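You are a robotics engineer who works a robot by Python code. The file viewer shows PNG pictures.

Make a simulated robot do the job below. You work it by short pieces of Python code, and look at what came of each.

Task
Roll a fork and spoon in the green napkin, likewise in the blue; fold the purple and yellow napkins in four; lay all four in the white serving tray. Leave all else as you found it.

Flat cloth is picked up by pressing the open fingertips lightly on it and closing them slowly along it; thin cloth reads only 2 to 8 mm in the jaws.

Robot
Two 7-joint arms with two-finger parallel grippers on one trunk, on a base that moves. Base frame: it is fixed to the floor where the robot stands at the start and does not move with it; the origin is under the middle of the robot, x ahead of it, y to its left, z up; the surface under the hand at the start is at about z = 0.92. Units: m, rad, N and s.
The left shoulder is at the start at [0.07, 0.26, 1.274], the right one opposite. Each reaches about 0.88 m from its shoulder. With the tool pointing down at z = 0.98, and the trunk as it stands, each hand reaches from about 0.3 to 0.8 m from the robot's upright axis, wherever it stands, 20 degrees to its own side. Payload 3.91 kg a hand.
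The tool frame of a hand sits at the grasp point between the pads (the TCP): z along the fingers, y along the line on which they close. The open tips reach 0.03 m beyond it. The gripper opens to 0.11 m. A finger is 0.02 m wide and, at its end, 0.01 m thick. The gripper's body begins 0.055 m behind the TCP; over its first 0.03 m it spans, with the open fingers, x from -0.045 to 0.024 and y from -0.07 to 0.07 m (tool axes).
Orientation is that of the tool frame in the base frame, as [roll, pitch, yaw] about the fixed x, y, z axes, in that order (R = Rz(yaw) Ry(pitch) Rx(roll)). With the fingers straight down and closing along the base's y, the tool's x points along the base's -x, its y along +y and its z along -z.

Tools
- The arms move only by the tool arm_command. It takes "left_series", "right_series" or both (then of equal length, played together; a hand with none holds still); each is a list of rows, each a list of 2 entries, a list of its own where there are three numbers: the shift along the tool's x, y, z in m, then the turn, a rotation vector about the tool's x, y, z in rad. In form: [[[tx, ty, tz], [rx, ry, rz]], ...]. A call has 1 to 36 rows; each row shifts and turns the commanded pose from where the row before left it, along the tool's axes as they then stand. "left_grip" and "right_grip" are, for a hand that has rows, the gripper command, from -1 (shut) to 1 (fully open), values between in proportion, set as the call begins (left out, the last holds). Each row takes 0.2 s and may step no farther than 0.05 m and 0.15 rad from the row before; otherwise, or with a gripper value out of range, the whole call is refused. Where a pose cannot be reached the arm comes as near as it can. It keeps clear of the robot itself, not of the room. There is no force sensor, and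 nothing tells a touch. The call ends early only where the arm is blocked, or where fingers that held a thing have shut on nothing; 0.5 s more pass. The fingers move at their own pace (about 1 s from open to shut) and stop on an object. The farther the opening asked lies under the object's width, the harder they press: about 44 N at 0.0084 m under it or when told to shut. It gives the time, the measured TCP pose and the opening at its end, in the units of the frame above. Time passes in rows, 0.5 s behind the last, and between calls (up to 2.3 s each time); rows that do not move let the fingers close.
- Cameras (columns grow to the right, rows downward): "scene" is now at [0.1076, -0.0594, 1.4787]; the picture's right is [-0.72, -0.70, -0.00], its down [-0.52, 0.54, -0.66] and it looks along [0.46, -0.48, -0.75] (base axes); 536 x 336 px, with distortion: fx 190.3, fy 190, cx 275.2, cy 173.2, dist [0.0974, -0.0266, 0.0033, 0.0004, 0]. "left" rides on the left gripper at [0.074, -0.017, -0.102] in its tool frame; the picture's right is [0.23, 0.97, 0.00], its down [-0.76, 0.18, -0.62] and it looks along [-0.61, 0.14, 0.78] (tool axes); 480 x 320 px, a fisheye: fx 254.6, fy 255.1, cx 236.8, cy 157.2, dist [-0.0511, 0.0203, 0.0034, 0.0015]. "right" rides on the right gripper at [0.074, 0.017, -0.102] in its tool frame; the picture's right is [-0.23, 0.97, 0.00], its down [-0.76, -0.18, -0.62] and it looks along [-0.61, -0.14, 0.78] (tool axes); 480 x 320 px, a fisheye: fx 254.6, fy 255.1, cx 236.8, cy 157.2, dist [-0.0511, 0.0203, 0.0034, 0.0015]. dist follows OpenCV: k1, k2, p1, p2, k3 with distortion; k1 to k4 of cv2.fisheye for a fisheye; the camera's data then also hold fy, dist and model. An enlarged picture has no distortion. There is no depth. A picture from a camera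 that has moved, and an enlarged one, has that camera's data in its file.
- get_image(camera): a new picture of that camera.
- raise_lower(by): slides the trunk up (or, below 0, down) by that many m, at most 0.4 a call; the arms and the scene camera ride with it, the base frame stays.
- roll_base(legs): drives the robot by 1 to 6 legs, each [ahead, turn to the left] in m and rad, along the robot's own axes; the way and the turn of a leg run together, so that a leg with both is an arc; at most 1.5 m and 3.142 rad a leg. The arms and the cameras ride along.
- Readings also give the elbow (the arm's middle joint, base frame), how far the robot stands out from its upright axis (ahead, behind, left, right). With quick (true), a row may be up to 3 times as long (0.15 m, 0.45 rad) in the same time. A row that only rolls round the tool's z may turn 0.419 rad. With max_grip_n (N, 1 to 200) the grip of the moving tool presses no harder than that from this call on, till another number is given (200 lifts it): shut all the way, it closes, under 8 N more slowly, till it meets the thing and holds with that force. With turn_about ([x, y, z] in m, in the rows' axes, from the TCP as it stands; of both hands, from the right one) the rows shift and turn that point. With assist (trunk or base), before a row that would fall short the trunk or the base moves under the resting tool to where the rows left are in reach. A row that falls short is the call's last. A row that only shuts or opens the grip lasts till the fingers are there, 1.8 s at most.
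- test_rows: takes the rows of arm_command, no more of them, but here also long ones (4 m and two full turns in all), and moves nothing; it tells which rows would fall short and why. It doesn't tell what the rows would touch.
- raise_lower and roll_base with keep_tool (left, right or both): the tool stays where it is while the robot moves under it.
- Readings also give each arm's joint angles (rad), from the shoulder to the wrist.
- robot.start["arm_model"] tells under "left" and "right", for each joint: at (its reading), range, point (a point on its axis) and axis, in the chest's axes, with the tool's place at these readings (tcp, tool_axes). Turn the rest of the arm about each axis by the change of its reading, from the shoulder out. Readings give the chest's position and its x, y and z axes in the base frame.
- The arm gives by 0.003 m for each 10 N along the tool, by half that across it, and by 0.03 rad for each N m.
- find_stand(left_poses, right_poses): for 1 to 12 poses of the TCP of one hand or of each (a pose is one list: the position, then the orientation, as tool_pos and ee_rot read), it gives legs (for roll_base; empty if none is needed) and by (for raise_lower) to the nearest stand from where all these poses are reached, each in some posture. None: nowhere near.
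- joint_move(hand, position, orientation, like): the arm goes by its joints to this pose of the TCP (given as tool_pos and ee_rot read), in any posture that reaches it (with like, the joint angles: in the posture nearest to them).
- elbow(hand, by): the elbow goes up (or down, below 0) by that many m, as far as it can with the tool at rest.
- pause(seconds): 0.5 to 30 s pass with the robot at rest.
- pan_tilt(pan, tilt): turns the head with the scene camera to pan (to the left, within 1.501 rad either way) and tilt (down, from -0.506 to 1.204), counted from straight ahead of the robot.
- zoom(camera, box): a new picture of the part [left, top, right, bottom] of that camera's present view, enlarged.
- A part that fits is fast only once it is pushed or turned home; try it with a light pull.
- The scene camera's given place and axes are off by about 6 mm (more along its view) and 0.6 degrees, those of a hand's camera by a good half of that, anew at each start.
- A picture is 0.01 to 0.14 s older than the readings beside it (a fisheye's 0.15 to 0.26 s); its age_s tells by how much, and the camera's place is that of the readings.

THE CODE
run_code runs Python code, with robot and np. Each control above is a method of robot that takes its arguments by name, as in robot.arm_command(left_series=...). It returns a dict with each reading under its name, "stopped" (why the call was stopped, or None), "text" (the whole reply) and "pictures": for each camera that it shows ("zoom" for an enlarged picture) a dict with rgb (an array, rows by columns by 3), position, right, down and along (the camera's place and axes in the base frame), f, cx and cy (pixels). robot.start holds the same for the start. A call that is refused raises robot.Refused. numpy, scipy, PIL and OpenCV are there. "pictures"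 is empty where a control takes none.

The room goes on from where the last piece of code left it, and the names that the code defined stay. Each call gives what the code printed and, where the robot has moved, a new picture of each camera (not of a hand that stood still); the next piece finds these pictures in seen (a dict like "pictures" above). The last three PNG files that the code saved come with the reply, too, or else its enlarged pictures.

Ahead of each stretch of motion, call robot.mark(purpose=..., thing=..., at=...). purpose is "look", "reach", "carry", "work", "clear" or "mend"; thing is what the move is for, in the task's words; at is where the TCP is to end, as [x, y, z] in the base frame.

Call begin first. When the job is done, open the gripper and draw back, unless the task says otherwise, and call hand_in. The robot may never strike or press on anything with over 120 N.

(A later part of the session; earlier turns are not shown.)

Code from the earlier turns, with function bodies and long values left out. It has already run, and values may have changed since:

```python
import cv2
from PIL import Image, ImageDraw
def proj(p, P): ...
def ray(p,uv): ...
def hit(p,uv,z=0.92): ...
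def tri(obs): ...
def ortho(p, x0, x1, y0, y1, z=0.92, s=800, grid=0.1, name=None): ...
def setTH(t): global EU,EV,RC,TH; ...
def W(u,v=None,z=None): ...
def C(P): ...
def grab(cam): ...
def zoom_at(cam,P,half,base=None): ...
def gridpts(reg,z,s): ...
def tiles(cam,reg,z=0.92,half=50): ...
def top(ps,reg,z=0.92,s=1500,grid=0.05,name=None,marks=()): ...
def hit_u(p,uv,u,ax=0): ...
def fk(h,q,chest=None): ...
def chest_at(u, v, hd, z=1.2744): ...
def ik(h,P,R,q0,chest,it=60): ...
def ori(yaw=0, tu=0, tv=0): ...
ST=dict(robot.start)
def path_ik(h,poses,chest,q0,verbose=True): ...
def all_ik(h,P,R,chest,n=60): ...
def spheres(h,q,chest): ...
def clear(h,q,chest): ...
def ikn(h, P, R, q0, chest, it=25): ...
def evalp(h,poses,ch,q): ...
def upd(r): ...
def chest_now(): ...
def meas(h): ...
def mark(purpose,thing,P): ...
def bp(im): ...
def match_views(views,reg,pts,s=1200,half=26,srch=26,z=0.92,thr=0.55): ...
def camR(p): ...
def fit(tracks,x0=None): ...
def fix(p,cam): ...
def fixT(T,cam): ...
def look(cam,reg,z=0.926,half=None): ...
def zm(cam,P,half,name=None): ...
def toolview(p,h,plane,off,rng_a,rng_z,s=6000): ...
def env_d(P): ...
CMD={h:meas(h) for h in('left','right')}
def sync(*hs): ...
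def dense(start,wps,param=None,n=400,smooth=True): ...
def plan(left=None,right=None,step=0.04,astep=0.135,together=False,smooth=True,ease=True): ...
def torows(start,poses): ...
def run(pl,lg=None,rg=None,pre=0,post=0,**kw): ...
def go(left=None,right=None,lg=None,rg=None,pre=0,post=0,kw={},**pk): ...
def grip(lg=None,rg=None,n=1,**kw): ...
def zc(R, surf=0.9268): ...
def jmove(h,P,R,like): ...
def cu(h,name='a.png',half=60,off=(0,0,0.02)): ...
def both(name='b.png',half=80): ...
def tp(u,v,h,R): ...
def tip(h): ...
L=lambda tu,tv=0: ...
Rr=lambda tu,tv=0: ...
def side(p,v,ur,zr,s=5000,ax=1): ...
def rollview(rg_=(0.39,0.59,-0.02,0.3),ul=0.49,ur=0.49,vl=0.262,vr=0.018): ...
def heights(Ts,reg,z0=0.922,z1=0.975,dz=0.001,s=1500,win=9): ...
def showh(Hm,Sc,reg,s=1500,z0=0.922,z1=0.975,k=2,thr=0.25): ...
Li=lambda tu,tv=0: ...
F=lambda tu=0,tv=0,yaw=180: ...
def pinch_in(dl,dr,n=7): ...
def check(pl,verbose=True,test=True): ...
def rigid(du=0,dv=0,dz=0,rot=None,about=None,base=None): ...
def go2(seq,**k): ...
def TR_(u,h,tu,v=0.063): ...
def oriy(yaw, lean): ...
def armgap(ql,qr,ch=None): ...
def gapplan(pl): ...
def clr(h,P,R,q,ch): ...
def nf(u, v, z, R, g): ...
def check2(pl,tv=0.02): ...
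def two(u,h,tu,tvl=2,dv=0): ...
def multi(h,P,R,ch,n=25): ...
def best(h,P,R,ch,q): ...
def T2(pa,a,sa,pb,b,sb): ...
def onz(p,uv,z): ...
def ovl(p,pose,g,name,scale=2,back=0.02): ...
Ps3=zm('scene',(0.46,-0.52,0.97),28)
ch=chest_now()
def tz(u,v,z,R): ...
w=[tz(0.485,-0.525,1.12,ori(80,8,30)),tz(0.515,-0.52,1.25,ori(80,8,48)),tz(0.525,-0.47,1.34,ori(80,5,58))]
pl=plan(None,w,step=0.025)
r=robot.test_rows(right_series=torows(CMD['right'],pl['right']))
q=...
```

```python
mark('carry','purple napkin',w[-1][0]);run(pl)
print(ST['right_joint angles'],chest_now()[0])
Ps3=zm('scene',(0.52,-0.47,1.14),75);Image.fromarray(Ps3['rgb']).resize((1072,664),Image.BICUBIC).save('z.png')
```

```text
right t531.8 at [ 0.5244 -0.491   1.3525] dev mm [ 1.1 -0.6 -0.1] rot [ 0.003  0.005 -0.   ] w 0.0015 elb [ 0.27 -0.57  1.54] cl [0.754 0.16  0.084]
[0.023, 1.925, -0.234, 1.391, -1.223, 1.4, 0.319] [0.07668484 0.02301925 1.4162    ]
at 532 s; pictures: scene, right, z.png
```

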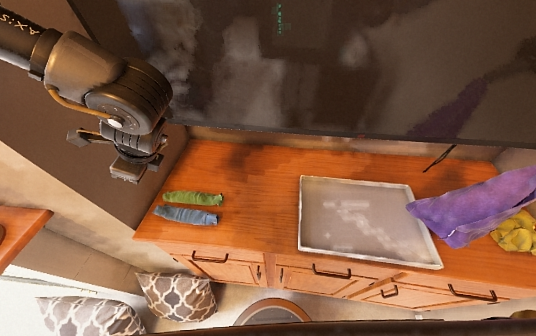

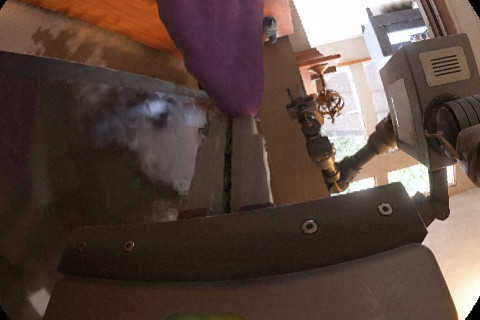

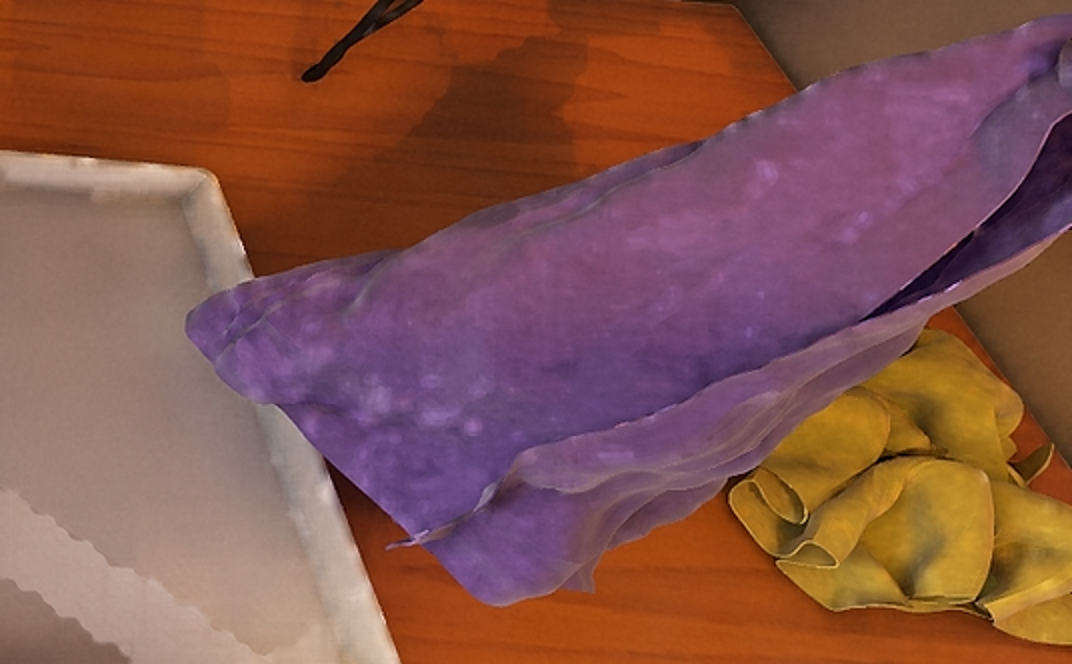

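```python
T=tip('right');print(T)
for z in np.arange(0.92,1.12,0.02): print(round(z,2),np.round(proj(Ps3,W(np.array([T[0],T[1],z])))*2))
for q in [(185,325),(388,546),(595,590)]:
    print(q,[np.round(onz(Ps3,np.array(q)/2,z),3).tolist() for z in (0.96,1.0,1.04,1.08)])
Ps4=zm('scene',(0.50,-0.46,1.0),36);Image.fromarray(Ps4['rgb']).resize((1072,664),Image.BICUBIC).save('a.png')
```

```text
[ 0.52608561 -0.47061564  1.33990183]
0.92 [329. 536.]
0.94 [353. 521.]
0.96 [379. 505.]
0.98 [406. 489.]
1.0 [434. 472.]
1.02 [463. 454.]
1.04 [494. 435.]
1.06 [527. 415.]
1.08 [561. 394.]
1.1 [598. 372.]
1.12 [636. 349.]
(185, 325) [[0.617, -0.406, 0.96], [0.592, -0.379, 1.0], [0.567, -0.351, 1.04], [0.541, -0.324, 1.08]]
(388, 546) [[0.506, -0.467, 0.96], [0.487, -0.436, 1.0], [0.469, -0.405, 1.04], [0.451, -0.374, 1.08]]
(595, 590) [[0.495, -0.556, 0.96], [0.477, -0.519, 1.0], [0.46, -0.483, 1.04], [0.442, -0.446, 1.08]]
at 534 s; pictures: a.png
```

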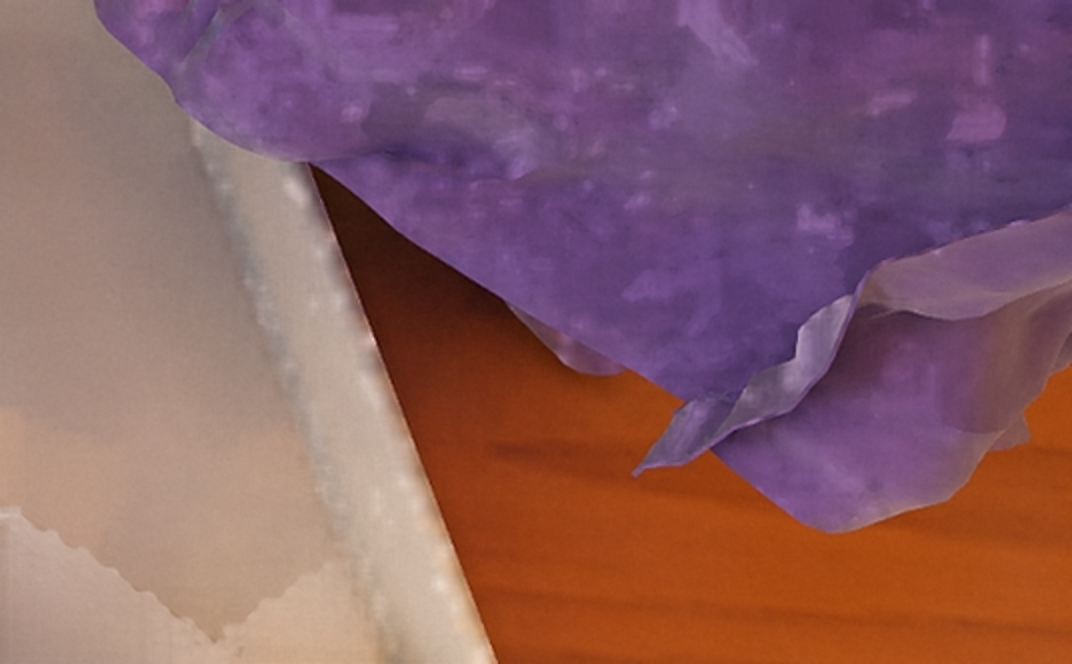

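```python
def tst(pl):
    r=robot.test_rows(**{h+'_series':torows(CMD[h],p[:36]) for h,p in pl.items()});print(len(next(iter(pl.values()))),r['text'][:400]);return r
def sim(pl,it=30,every=3):
    ch=chest_now()
    for h,poses in pl.items():
        q=np.array(ST[h+'_joint angles'])
        for i,(P,R) in enumerate(poses):
            q,e,m,pts=ikn(h,P,R,q,ch,it=it)
            if i%every==0 or i==len(poses)-1: print(h[0],i,'%.3f %.2f'%(e,m),np.round(q,2),'elb',np.round(pts[3],2),'wr',np.round(pts[5],2),np.round(clear(h,q,ch)[:3],2))
w=[tz(0.535,-0.39,1.405,ori(80,3,58)),tz(0.545,-0.25,1.41,ori(85,0,45)),tz(0.54,-0.10,1.41,ori(90,0,32))]
pl=plan(None,w,step=0.025);r=tst(pl);print(r.keys());sim(pl)
```

```text
18 every row is in reach
dict_keys(['stopped', 'text', 'every row is in reach', 'pictures'])
r 0 0.000 0.59 [ 0.16  1.98 -0.42  1.5  -0.85  1.41  0.64] elb [ 0.25 -0.57  1.56] wr [ 0.51 -0.64  1.46] [0.75 0.17 0.08]
r 3 0.000 0.56 [ 0.25  2.01 -0.35  1.65 -0.66  1.36  1.01] elb [ 0.23 -0.57  1.57] wr [ 0.52 -0.59  1.51] [0.75 0.22 0.08]
r 6 0.000 0.57 [ 0.19  2.   -0.12  1.82 -0.65  1.19  1.2 ] elb [ 0.24 -0.56  1.57] wr [ 0.53 -0.51  1.54] [0.75 0.27 0.07]
r 9 0.000 0.55 [-0.02  2.01  0.21  1.95 -0.66  1.02  1.36] elb [ 0.27 -0.55  1.58] wr [ 0.54 -0.43  1.56] [0.75 0.27 0.06]
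r 12 0.000 0.46 [-0.26  2.09  0.54  2.05 -0.66  0.87  1.52] elb [ 0.31 -0.53  1.61] wr [ 0.55 -0.34  1.57] [0.75 0.28 0.06]
r 15 0.000 0.34 [-0.45  2.23  0.83  2.1  -0.68  0.75  1.67] elb [ 0.36 -0.49  1.63] wr [ 0.54 -0.26  1.59] [0.7  0.31 0.06]
r 17 0.000 0.26 [-0.54  2.31  0.96  2.11 -0.72  0.7   1.73] elb [ 0.38 -0.46  1.64] wr [ 0.54 -0.21  1.59] [0.66 0.33 0.06]
at 534 s; pictures: scene
```

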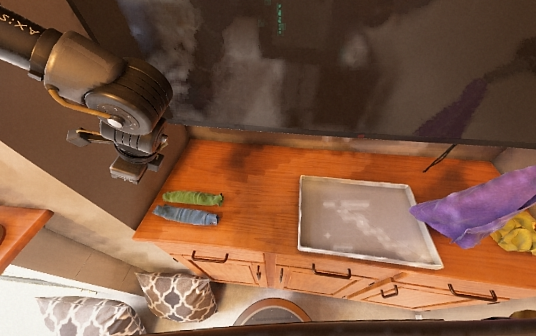

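```python
def jsim(h,q1,n=10):
    ch=chest_now();q0=np.array(ST[h+'_joint angles'])
    for s in np.linspace(0,1,n+1):
        q=q0+(q1-q0)*s;P,R,pts,axs=fk(h,q,ch)
        print('%.1f'%s,np.round(P+0.024*R[:,2],3),'dir',np.round(R[:,2],2),'elb',np.round(pts[3],2),np.round(clear(h,q,ch)[:3],3))
ch=chest_now()
for T,R in [((0.50,-0.10,1.40),ori(90,0,25)),((0.50,-0.20,1.40),ori(90,0,35))]:
    P=np.array(T)-0.024*R[:,2]
    q1,e,m,pts=ikn('right',P,R,np.array([2.3,0.65,-1.8,2.17,-1.0,0.54,2.05]),ch,it=60);print(e,m,np.round(q1,2));jsim('right',q1)
```

```text
1.790743171528245e-14 0.287789862173804 [ 2.43  0.85 -1.78  2.23 -1.04  0.67  1.82]
0.0 [ 0.526 -0.47   1.34 ] dir [ 0.07  0.85 -0.52] elb [ 0.27 -0.57  1.54] [0.754 0.16  0.084]
0.1 [ 0.517 -0.454  1.317] dir [ 0.07  0.88 -0.46] elb [ 0.25 -0.59  1.5 ] [0.754 0.169 0.093]
0.2 [ 0.519 -0.42   1.298] dir [ 0.04  0.91 -0.41] elb [ 0.25 -0.59  1.46] [0.754 0.196 0.088]
0.3 [ 0.528 -0.373  1.289] dir [-0.03  0.93 -0.37] elb [ 0.27 -0.59  1.43] [0.754 0.232 0.072]
0.4 [ 0.538 -0.317  1.293] dir [-0.11  0.93 -0.36] elb [ 0.3  -0.59  1.4 ] [0.754 0.23  0.054]
0.5 [ 0.544 -0.259  1.307] dir [-0.19  0.9  -0.39] elb [ 0.34 -0.57  1.4 ] [0.754 0.23  0.037]
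0.6 [ 0.543 -0.205  1.328] dir [-0.25  0.85 -0.47] elb [ 0.38 -0.55  1.41] [0.754 0.241 0.025]
0.7 [ 0.534 -0.159  1.351] dir [-0.28  0.77 -0.58] elb [ 0.41 -0.53  1.45] [0.73  0.261 0.029]
0.8 [ 0.521 -0.125  1.37 ] dir [-0.24  0.67 -0.7 ] elb [ 0.43 -0.5   1.5 ] [0.691 0.285 0.049]
0.9 [ 0.509 -0.105  1.386] dir [-0.15  0.55 -0.82] elb [ 0.43 -0.48  1.56] [0.666 0.31  0.081]
1.0 [ 0.5 -0.1  1.4] dir [ 0.    0.42 -0.91] elb [ 0.41 -0.46  1.62] [0.653 0.335 0.104]
4.877978866988727e-15 0.28660566089808404 [ 2.44  1.21 -1.77  2.21 -1.18  0.79  1.51]
0.0 [ 0.526 -0.47   1.34 ] dir [ 0.07  0.85 -0.52] elb [ 0.27 -0.57  1.54] [0.754 0.16  0.084]
0.1 [ 0.513 -0.46   1.329] dir [ 0.08  0.87 -0.48] elb [ 0.25 -0.58  1.52] [0.754 0.166 0.098]
0.2 [ 0.508 -0.438  1.318] dir [ 0.06  0.89 -0.44] elb [ 0.24 -0.59  1.49] [0.754 0.183 0.101]
0.3 [ 0.51  -0.406  1.312] dir [ 0.03  0.91 -0.42] elb [ 0.24 -0.6   1.46] [0.754 0.211 0.095]
0.4 [ 0.515 -0.368  1.313] dir [-0.03  0.91 -0.41] elb [ 0.25 -0.6   1.44] [0.754 0.237 0.086]
0.5 [ 0.519 -0.328  1.32 ] dir [-0.08  0.9  -0.43] elb [ 0.28 -0.59  1.42] [0.754 0.234 0.076]
0.6 [ 0.521 -0.289  1.334] dir [-0.13  0.87 -0.47] elb [ 0.3  -0.58  1.42] [0.754 0.229 0.07 ]
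0.7 [ 0.519 -0.255  1.35 ] dir [-0.16  0.82 -0.55] elb [ 0.32 -0.58  1.44] [0.754 0.229 0.069]
0.8 [ 0.514 -0.227  1.367] dir [-0.15  0.75 -0.64] elb [ 0.34 -0.57  1.46] [0.754 0.234 0.076]
0.9 [ 0.507 -0.208  1.384] dir [-0.09  0.67 -0.74] elb [ 0.35 -0.56  1.5 ] [0.754 0.242 0.088]
1.0 [ 0.5 -0.2  1.4] dir [ 0.    0.57 -0.82] elb [ 0.35 -0.55  1.54] [0.754 0.253 0.104]
at 534 s; pictures: none, as the robot has not moved
```

```python
R=ori(90,0,35);P=np.array((0.505,-0.19,1.405))-0.024*R[:,2]
q1,e,m,pts=ikn('right',P,R,np.array([2.3,0.65,-1.8,2.17,-1.0,0.54,2.05]),ch,it=60)
mark('carry','purple napkin',P)
jmove('right',P,R,q1);print(ST['right_width'],chest_now()[0])
Ps3=zm('scene',(0.50,-0.19,1.12),85);Image.fromarray(Ps3['rgb']).resize((1072,664),Image.BICUBIC).save('z.png')
```

```text
right [ 0.5054 -0.2036  1.4243] [2.349, 1.182, -1.66, 2.19, -1.206, 0.78, 1.52] 539.3
0.0015 [0.07682657 0.0231922  1.4161    ]
at 539 s; pictures: scene, right, z.png
```

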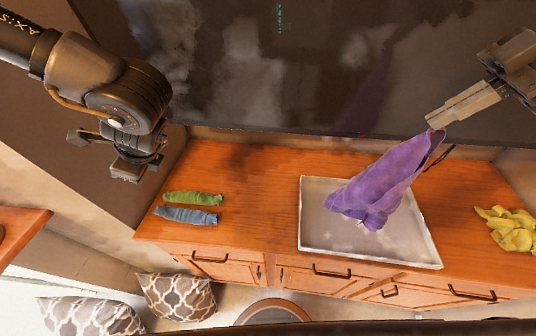

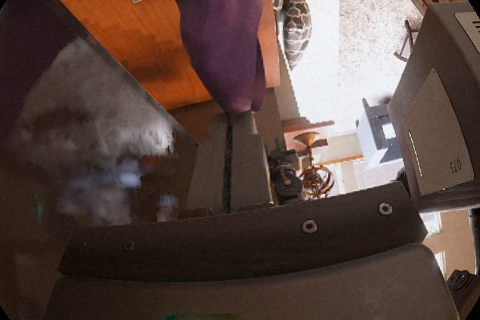

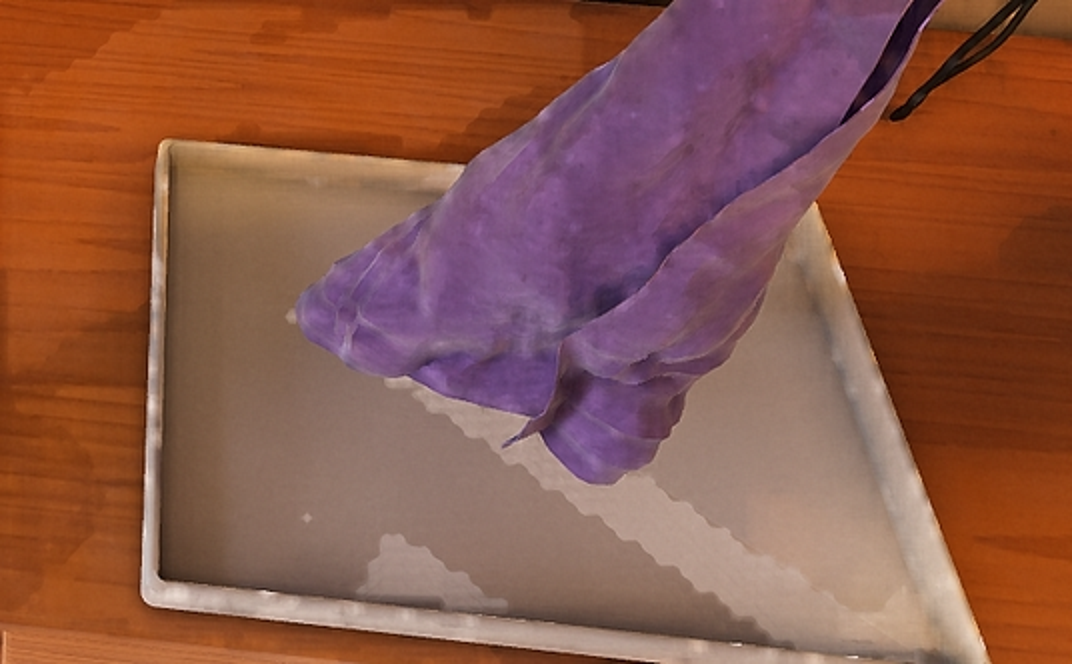

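```python
print([np.round(onz(Ps3,np.array((505,445))/2,z),3).tolist() for z in (1.05,1.08,1.11,1.14)])
print(meas('left')[0],ST['left_joint angles'])
B0=np.array([0.45,-0.135,1.10])
for yaw,lean in[(290,62),(300,62),(295,72)]:
    Rl=oriy(yaw,lean);pre=(B0-0.12*Rl[:,2],Rl)
    w=[tz(0.46,0.24,1.17,oriy(280,5)),pre]
    pl=plan(w,None,step=0.04);tst(pl);sim(pl,every=6);gapplan(pl)
    evalp('left',[(B0,Rl)],chest_now(),ikn('left',*pre,np.array(ST['left_joint angles']),chest_now(),it=80)[0])
```

```text
[[0.477, -0.185, 1.05], [0.463, -0.173, 1.08], [0.448, -0.161, 1.11], [0.434, -0.149, 1.14]]
[0.48238768 0.4123132  1.2223    ] [2.176, 0.319, -2.372, 2.251, -1.342, -0.01, 1.555]
14 every row is in reach
l 0 0.000 0.19 [ 2.19  0.31 -2.37  2.25 -1.28  0.02  1.57] elb [0.4  0.43 1.61] wr [0.46 0.31 1.38] [0.04 1.08 0.13]
l 6 0.000 0.21 [ 1.95  0.44 -1.98  2.3  -0.93  0.01  1.87] elb [0.41 0.48 1.53] wr [0.44 0.24 1.37] [0.   1.03 0.15]
l 12 0.000 0.20 [ 1.2   0.31 -1.67  2.31 -0.48 -0.75  1.5 ] elb [0.43 0.43 1.28] wr [0.36 0.13 1.26] [0.05 0.85 0.17]
l 13 0.000 0.23 [ 1.07  0.3  -1.62  2.29 -0.41 -0.78  1.36] elb [0.41 0.42 1.24] wr [0.36 0.12 1.25] [0.05 0.83 0.19]
arm gap min 0.263 at row 13, end 0.263
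l [ 0.45  -0.135  1.1  ] e0.000 m0.46 q [ 0.9   0.06 -1.58  1.9  -0.34 -0.69  1.11] elb [0.4  0.33 1.18] cl [0.147 0.732 0.19 ]
14 every row is in reach
l 0 0.000 0.19 [ 2.19  0.31 -2.37  2.25 -1.28  0.02  1.57] elb [0.4  0.43 1.61] wr [0.46 0.31 1.38] [0.04 1.08 0.13]
l 6 0.000 0.19 [ 1.94  0.43 -1.98  2.32 -0.93 -0.03  1.92] elb [0.42 0.47 1.53] wr [0.43 0.24 1.37] [0.   1.02 0.16]
l 12 0.000 0.14 [ 1.18  0.22 -1.71  2.38 -0.51 -1.05  1.66] elb [0.44 0.4  1.27] wr [0.32 0.12 1.26] [0.08 0.84 0.16]
l 13 0.000 0.16 [ 0.95  0.23 -1.6   2.35 -0.38 -1.09  1.33] elb [0.4  0.39 1.2 ] wr [0.31 0.1  1.25] [0.09 0.82 0.2 ]
arm gap min 0.240 at row 13, end 0.240
l [ 0.45  -0.135  1.1  ] e0.000 m0.44 q [ 0.75  0.04 -1.52  1.93 -0.22 -0.91  0.96] elb [0.37 0.32 1.14] cl [0.167 0.73  0.201]
15 every row is in reach
l 0 0.000 0.19 [ 2.19  0.31 -2.37  2.25 -1.27  0.02  1.57] elb [0.4  0.43 1.61] wr [0.46 0.31 1.38] [0.04 1.08 0.13]
l 6 0.000 0.19 [ 1.93  0.46 -1.98  2.32 -0.92 -0.02  1.87] elb [0.41 0.48 1.53] wr [0.44 0.25 1.37] [-0.01  1.03  0.16]
l 12 0.000 0.15 [ 1.06  0.44 -1.64  2.37 -0.37 -0.79  1.29] elb [0.39 0.47 1.24] wr [0.35 0.17 1.24] [0.01 0.88 0.21]
l 14 0.000 0.23 [ 0.66  0.38 -1.49  2.28 -0.09 -0.75  0.76] elb [0.31 0.44 1.13] wr [0.33 0.13 1.2 ] [0.08 0.84 0.24]
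arm gap min 0.277 at row 14, end 0.277
l [ 0.45  -0.135  1.1  ] e0.000 m0.50 q [ 0.66  0.1  -1.49  1.9  -0.06 -0.64  0.72] elb [0.34 0.33 1.12] cl [0.158 0.732 0.202]
at 542 s; pictures: scene
```

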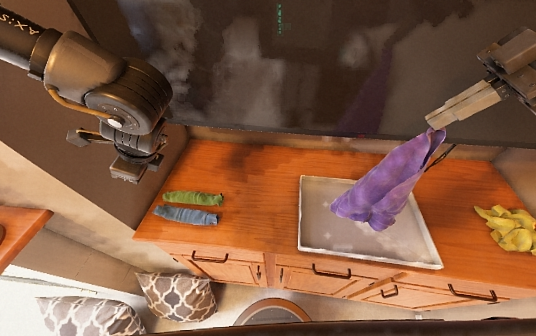

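```python
B0=np.array([0.45,-0.155,1.105])
Rl=oriy(292,62);pre=(B0-0.12*Rl[:,2],Rl)
w=[tz(0.49,0.24,1.15,L(6,22)),tz(0.46,0.06,1.12,L(6,-15)),pre]
pl=plan(w,None,step=0.045);check2(pl);sim(pl,every=2);gapplan(pl)
```

```text
left 17 rows; err 0.000 margin 0.17 clear L/R/TV/back [0.059 0.81  0.124 0.366] [ 0 16  4  4] q [ 1.17  0.21 -1.74  2.27 -0.31 -0.86  1.42] elb [0.44 0.39 1.26]
l 0 0.000 0.18 [ 2.18  0.26 -2.39  2.24 -1.28  0.01  1.59] elb [0.41 0.42 1.61] wr [0.46 0.3  1.38] [0.06 1.07 0.13]
l 2 0.000 0.25 [ 2.12  0.09 -2.3   2.19 -1.21  0.08  1.73] elb [0.43 0.36 1.6 ] wr [0.47 0.22 1.36] [0.12 1.01 0.13]
l 4 0.000 0.31 [ 2.06 -0.04 -2.21  2.1  -1.16  0.13  1.82] elb [0.45 0.31 1.58] wr [0.47 0.16 1.35] [0.17 0.95 0.12]
l 6 0.000 0.41 [ 1.98  0.01 -2.09  2.11 -1.06  0.04  1.85] elb [0.46 0.32 1.55] wr [0.46 0.14 1.34] [0.15 0.95 0.13]
l 8 0.000 0.39 [ 1.86  0.05 -1.98  2.13 -0.97 -0.1   1.87] elb [0.47 0.34 1.51] wr [0.44 0.12 1.33] [0.14 0.93 0.13]
l 10 0.000 0.34 [ 1.73  0.11 -1.89  2.17 -0.88 -0.28  1.88] elb [0.48 0.36 1.47] wr [0.43 0.12 1.32] [0.12 0.89 0.12]
l 12 0.000 0.29 [ 1.57  0.16 -1.81  2.23 -0.78 -0.51  1.87] elb [0.47 0.38 1.41] wr [0.4  0.12 1.3 ] [0.1  0.87 0.13]
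l 14 0.000 0.25 [ 1.34  0.2  -1.72  2.27 -0.63 -0.74  1.71] elb [0.46 0.39 1.32] wr [0.37 0.11 1.27] [0.08 0.83 0.14]
l 16 0.000 0.24 [ 1.07  0.22 -1.61  2.27 -0.44 -0.87  1.41] elb [0.42 0.39 1.23] wr [0.35 0.1  1.25] [0.08 0.81 0.18]
arm gap min 0.243 at row 16, end 0.243
at 545 s; pictures: scene
```

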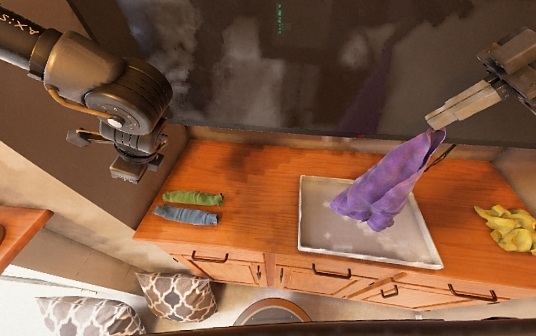

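```python
mark('reach','purple napkin second corner',B0)
run(pl,lg=0.045);sync('left')
def sv(p,name,k=2): Image.fromarray(cv2.resize(np.ascontiguousarray(p['rgb']),None,fx=k,fy=k,interpolation=cv2.INTER_CUBIC)).save(name)
Pl=zm('left',B0,90);sv(Pl,'a.png');Ps=zm('scene',B0+[0,0,0.02],36);sv(Ps,'z.png')
```

```text
left t548.9 at [ 0.4103 -0.0579  1.1617] dev mm [ 0.  -1.1  0.4] rot [ 0.003 -0.002  0.003] w 0.0445 elb [0.44 0.39 1.27] cl [0.087 0.809 0.157]
at 549 s; pictures: scene, left, a.png, z.png
```

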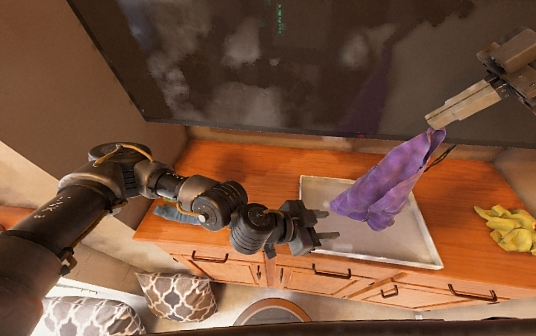

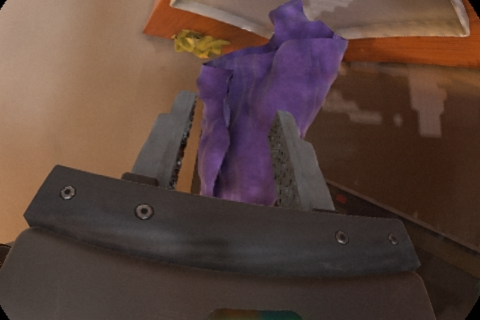

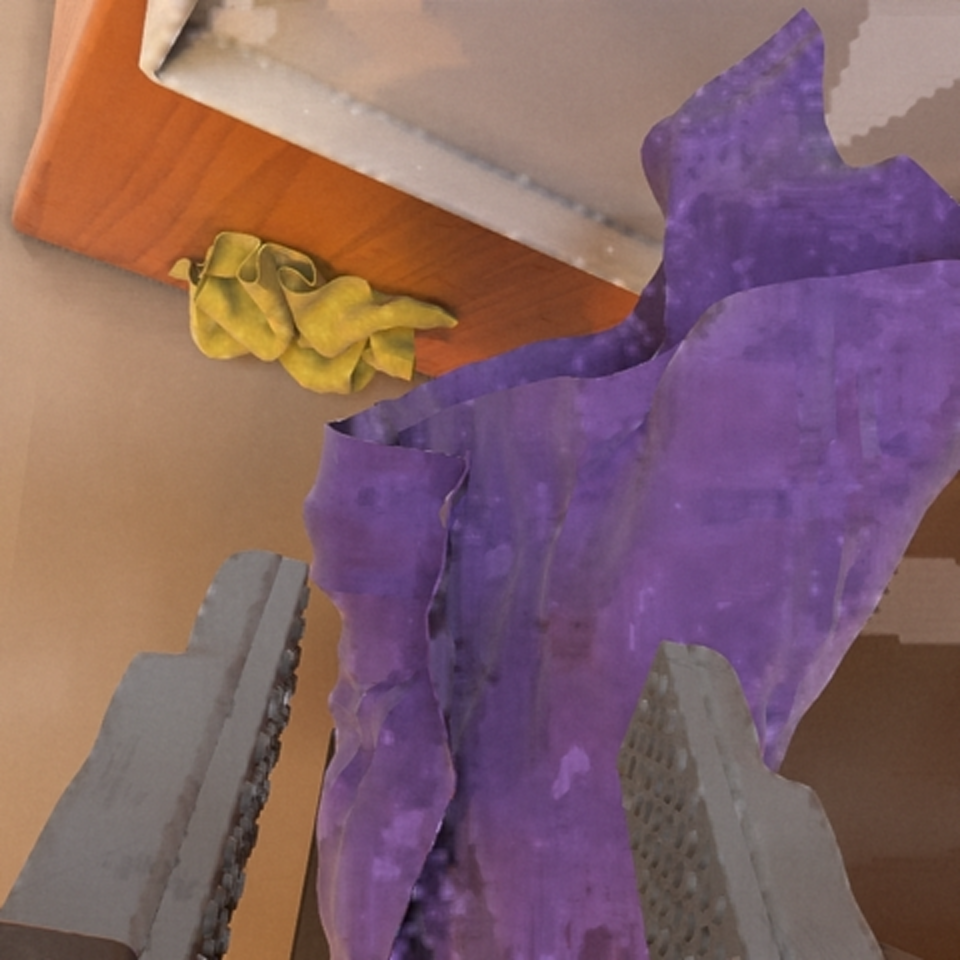

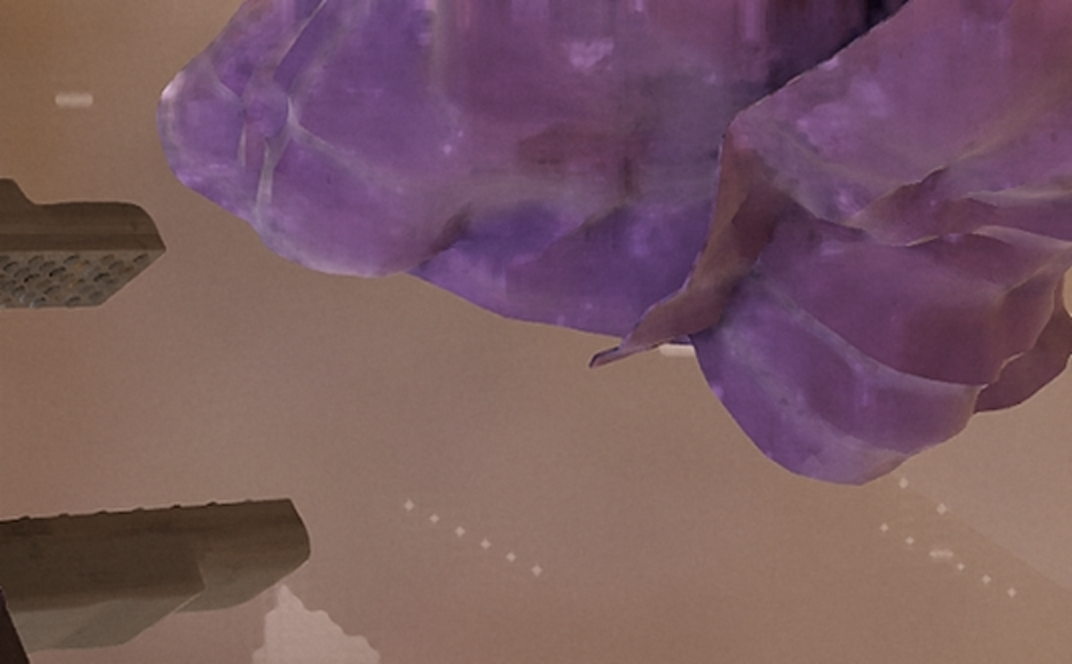

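```python
Pl2=zm('left',B0,90);Ps_=zm('scene',B0+[0,0,0.02],36)
sv(Pl2,'a.png');sv(Ps_,'z.png')
B=T2(Ps,(591,366),0.5,Pl,(468,455),0.5)
print('edge len',np.linalg.norm(B-tip('right')),tip('right'))
def epi(pa,qa,pb,zs,k=2):
    for z in zs:
        X=onz(pa,np.array(qa)/k,z);print('  ',np.round(X,3),np.round(proj(pb,W(X))*k))
def epi_d(pa,qa,pb,ds,k=2):
    d=RC.T@ray(pa,np.array(qa,float)/k)[0];o=C(pa['position'])
    for s in ds:
        X=o+d*s;print('  ',np.round(X,3),np.round(proj(pb,W(X))*k))
for q in [(330,425),(443,515),(430,640),(452,780)]:
    print(q);epi_d(Pl,q,Ps,np.arange(0.20,0.30,0.015))
```

```text
[ 0.4571 -0.1709  1.1048] [array([0.5, 1.1]), array([0.9, 0.5])]
edge len 0.30469160943320167 [ 0.50543852 -0.19004921  1.40506978]
(330, 425)
   [ 0.414 -0.136  1.113] [449. 556.]
   [ 0.418 -0.15   1.111] [521. 544.]
   [ 0.423 -0.164  1.108] [591. 532.]
   [ 0.428 -0.179  1.106] [661. 520.]
   [ 0.433 -0.193  1.103] [729. 508.]
   [ 0.437 -0.207  1.101] [796. 497.]
   [ 0.442 -0.221  1.099] [863. 486.]
(443, 515)
   [ 0.434 -0.13   1.123] [414. 419.]
   [ 0.441 -0.143  1.122] [483. 398.]
   [ 0.447 -0.157  1.12 ] [550. 378.]
   [ 0.453 -0.17   1.118] [616. 357.]
   [ 0.46  -0.184  1.117] [681. 337.]
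   [ 0.466 -0.197  1.115] [745. 318.]
   [ 0.472 -0.211  1.113] [808. 299.]
(430, 640)
   [ 0.437 -0.13   1.145] [451. 357.]
   [ 0.443 -0.144  1.145] [524. 332.]
   [ 0.45  -0.157  1.145] [597. 306.]
   [ 0.456 -0.171  1.145] [668. 281.]
   [ 0.462 -0.184  1.145] [739. 256.]
   [ 0.469 -0.198  1.145] [808. 231.]
   [ 0.475 -0.211  1.145] [877. 207.]
(452, 780)
   [ 0.444 -0.125  1.169] [458. 255.]
   [ 0.451 -0.138  1.171] [534. 221.]
   [ 0.458 -0.151  1.172] [609. 188.]
   [ 0.465 -0.164  1.174] [684. 155.]
   [ 0.472 -0.177  1.176] [758. 122.]
   [ 0.479 -0.19   1.178] [832.  89.]
   [ 0.486 -0.204  1.179] [904.  57.]
at 549 s; pictures: a.png, z.png
```

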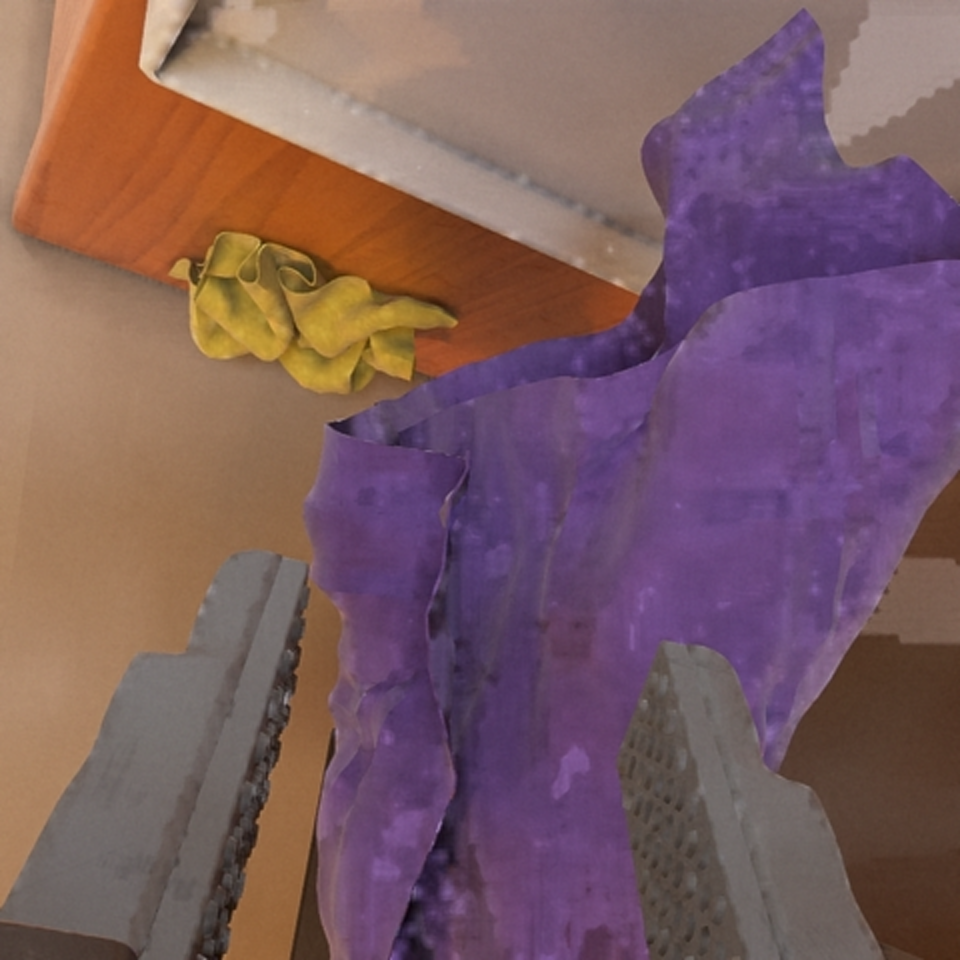

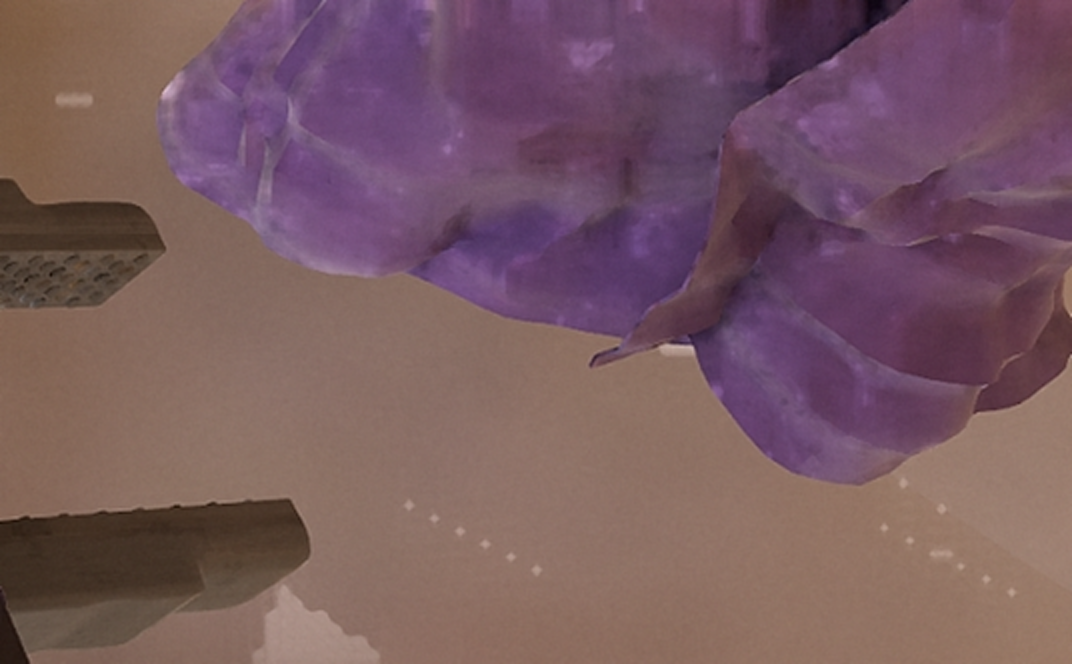

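```python
Rl=oriy(276,66);G=tz(0.4555,-0.187,1.111,Rl)
pre=(G[0]-0.04*Rl[:,2],Rl)
pl=plan([pre],None,step=0.025);check2(pl)
mark('reach','purple napkin second corner',G[0]);run(pl,lg=0.019)
Pl=cu('left',None,60,(0,0,0.04));Ps=zm('scene',B,28)
ovl(Pl,G,0.019,'a.png');ovl(Ps,G,0.019,'z.png')
```

```text
left 5 rows; err 0.000 margin 0.28 clear L/R/TV/back [0.089 0.739 0.156 0.398] [0 4 4 4] q [ 1.14  0.1  -1.71  1.89 -0.28 -0.34  1.21] elb [0.44 0.35 1.26]
left t550.3 at [ 0.4494 -0.1284  1.1374] dev mm [0.  0.5 0.4] rot [-0.005 -0.002 -0.002] w 0.0206 elb [0.45 0.35 1.27] cl [0.127 0.74  0.15 ]
at 550 s; pictures: scene, left, a.png, z.png
```

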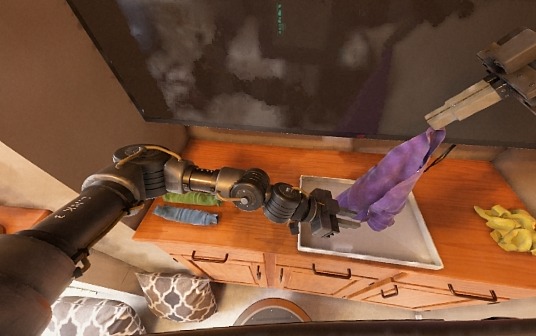

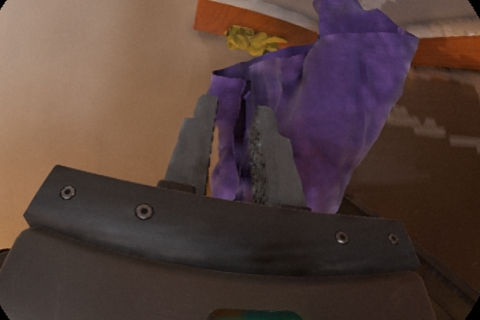

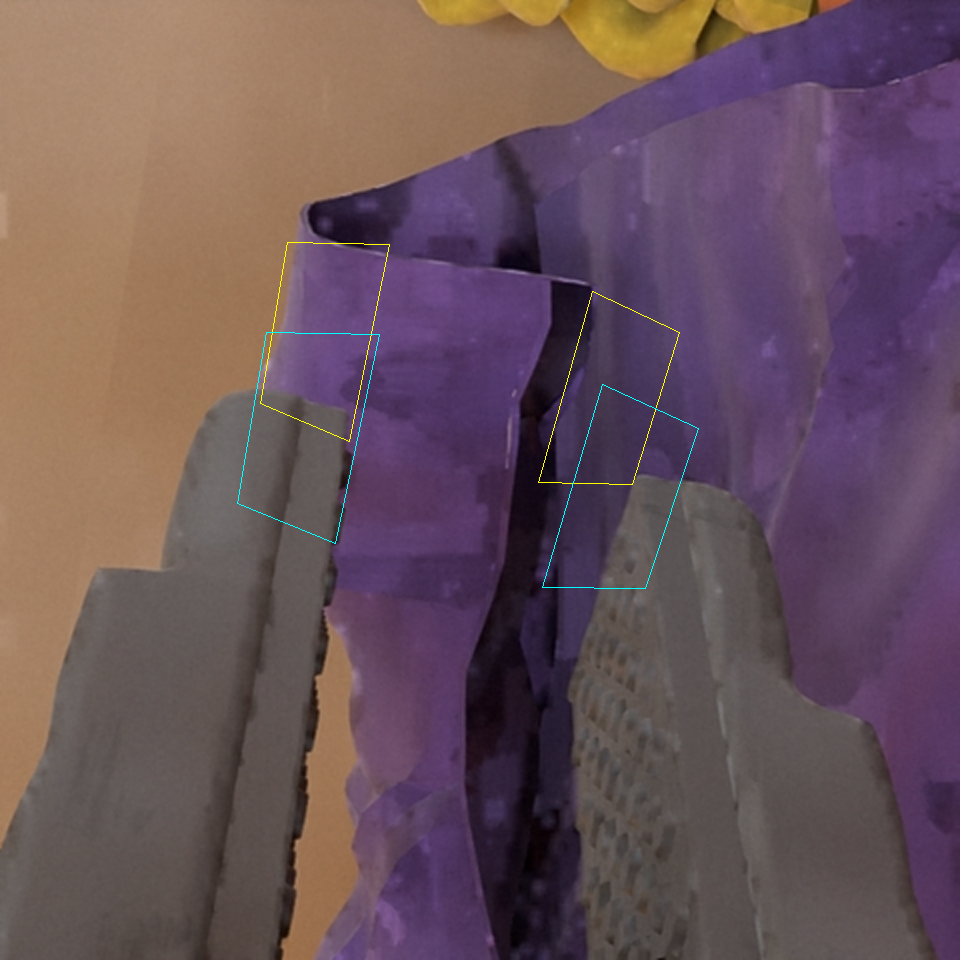

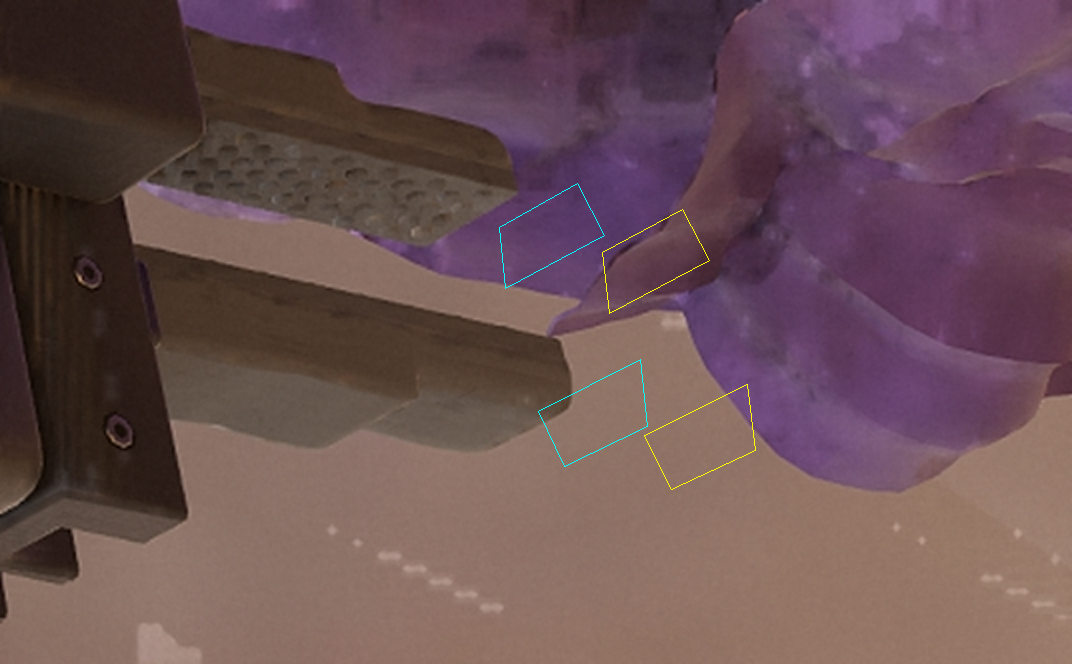

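```python
B=T2(Ps,(550,335),0.5,Pl,(592,287),0.5)
for q in [(550,283),(520,400),(500,560),(465,680)]:
    print(q);epi_d(Pl,q,Ps,np.arange(0.165,0.195,0.007))
Pl=cu('left',None,60,(0,0,0.04));Ps=zm('scene',B0+[0.007,-0.016,0],28);sv(Pl,'a.png');sv(Ps,'z.png')
```

```text
[ 0.4611 -0.1726  1.1017] [array([-0.7, -3.5]), array([-4.8, -3.4])]
(550, 283)
   [ 0.458 -0.17   1.103] [535. 344.]
   [ 0.459 -0.177  1.102] [580. 341.]
   [ 0.461 -0.183  1.102] [624. 338.]
   [ 0.462 -0.19   1.102] [668. 334.]
   [ 0.464 -0.197  1.101] [712. 331.]
(520, 400)
   [ 0.457 -0.17   1.113] [561. 319.]
   [ 0.459 -0.177  1.113] [607. 314.]
   [ 0.46  -0.184  1.113] [654. 309.]
   [ 0.462 -0.191  1.113] [699. 305.]
   [ 0.463 -0.198  1.113] [745. 300.]
(500, 560)
   [ 0.458 -0.169  1.126] [587. 271.]
   [ 0.46  -0.176  1.127] [635. 264.]
   [ 0.462 -0.183  1.128] [683. 257.]
   [ 0.463 -0.19   1.128] [732. 251.]
   [ 0.465 -0.197  1.129] [780. 244.]
(465, 680)
   [ 0.457 -0.168  1.137] [608. 244.]
   [ 0.459 -0.175  1.138] [657. 236.]
   [ 0.46  -0.182  1.139] [707. 228.]
   [ 0.462 -0.188  1.14 ] [758. 220.]
   [ 0.463 -0.195  1.142] [808. 212.]
at 550 s; pictures: a.png, z.png
```

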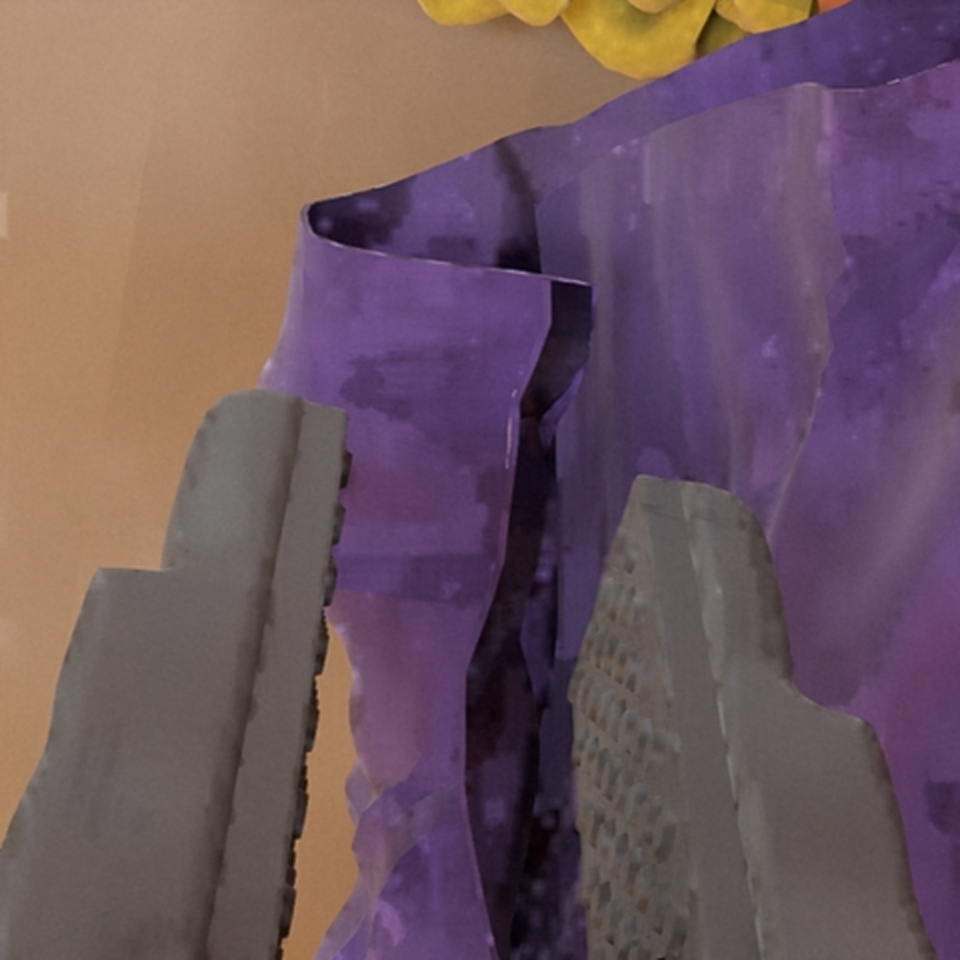

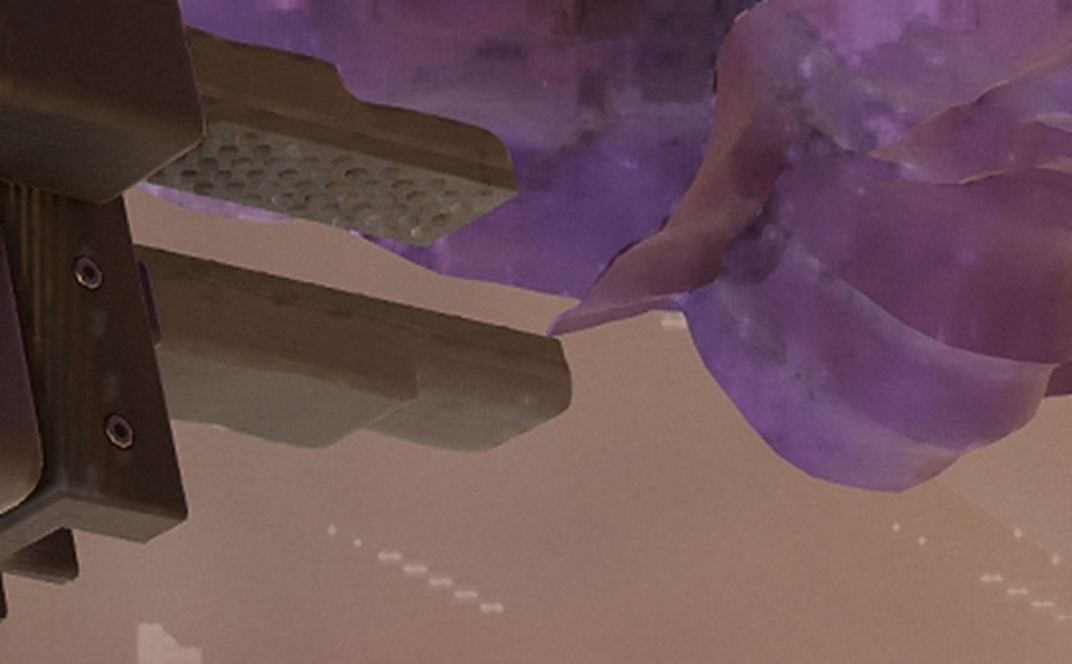

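```python
G=tz(0.462,-0.1885,1.109,Rl)
pl=plan([(G[0]-0.024*Rl[:,2],Rl),G],None,step=0.012);check2(pl);run(pl)
Pl=cu('left',None,50,(0,0,0.02));Ps=zm('scene',B0+[0.007,-0.016,0],28);sv(Pl,'a.png',1.5);sv(Ps,'z.png')
```

```text
left 5 rows; err 0.000 margin 0.40 clear L/R/TV/back [0.133 0.701 0.151 0.393] [0 4 0 0] q [ 1.11 -0.   -1.71  1.74 -0.27 -0.31  1.17] elb [0.44 0.31 1.24]
left t551.6 at [ 0.4597 -0.1666  1.1188] dev mm [-0.   0.1  0. ] rot [-0.005 -0.002 -0.001] w 0.0206 elb [0.45 0.31 1.25] cl [0.166 0.702 0.153]
at 552 s; pictures: scene, left, a.png, z.png
```

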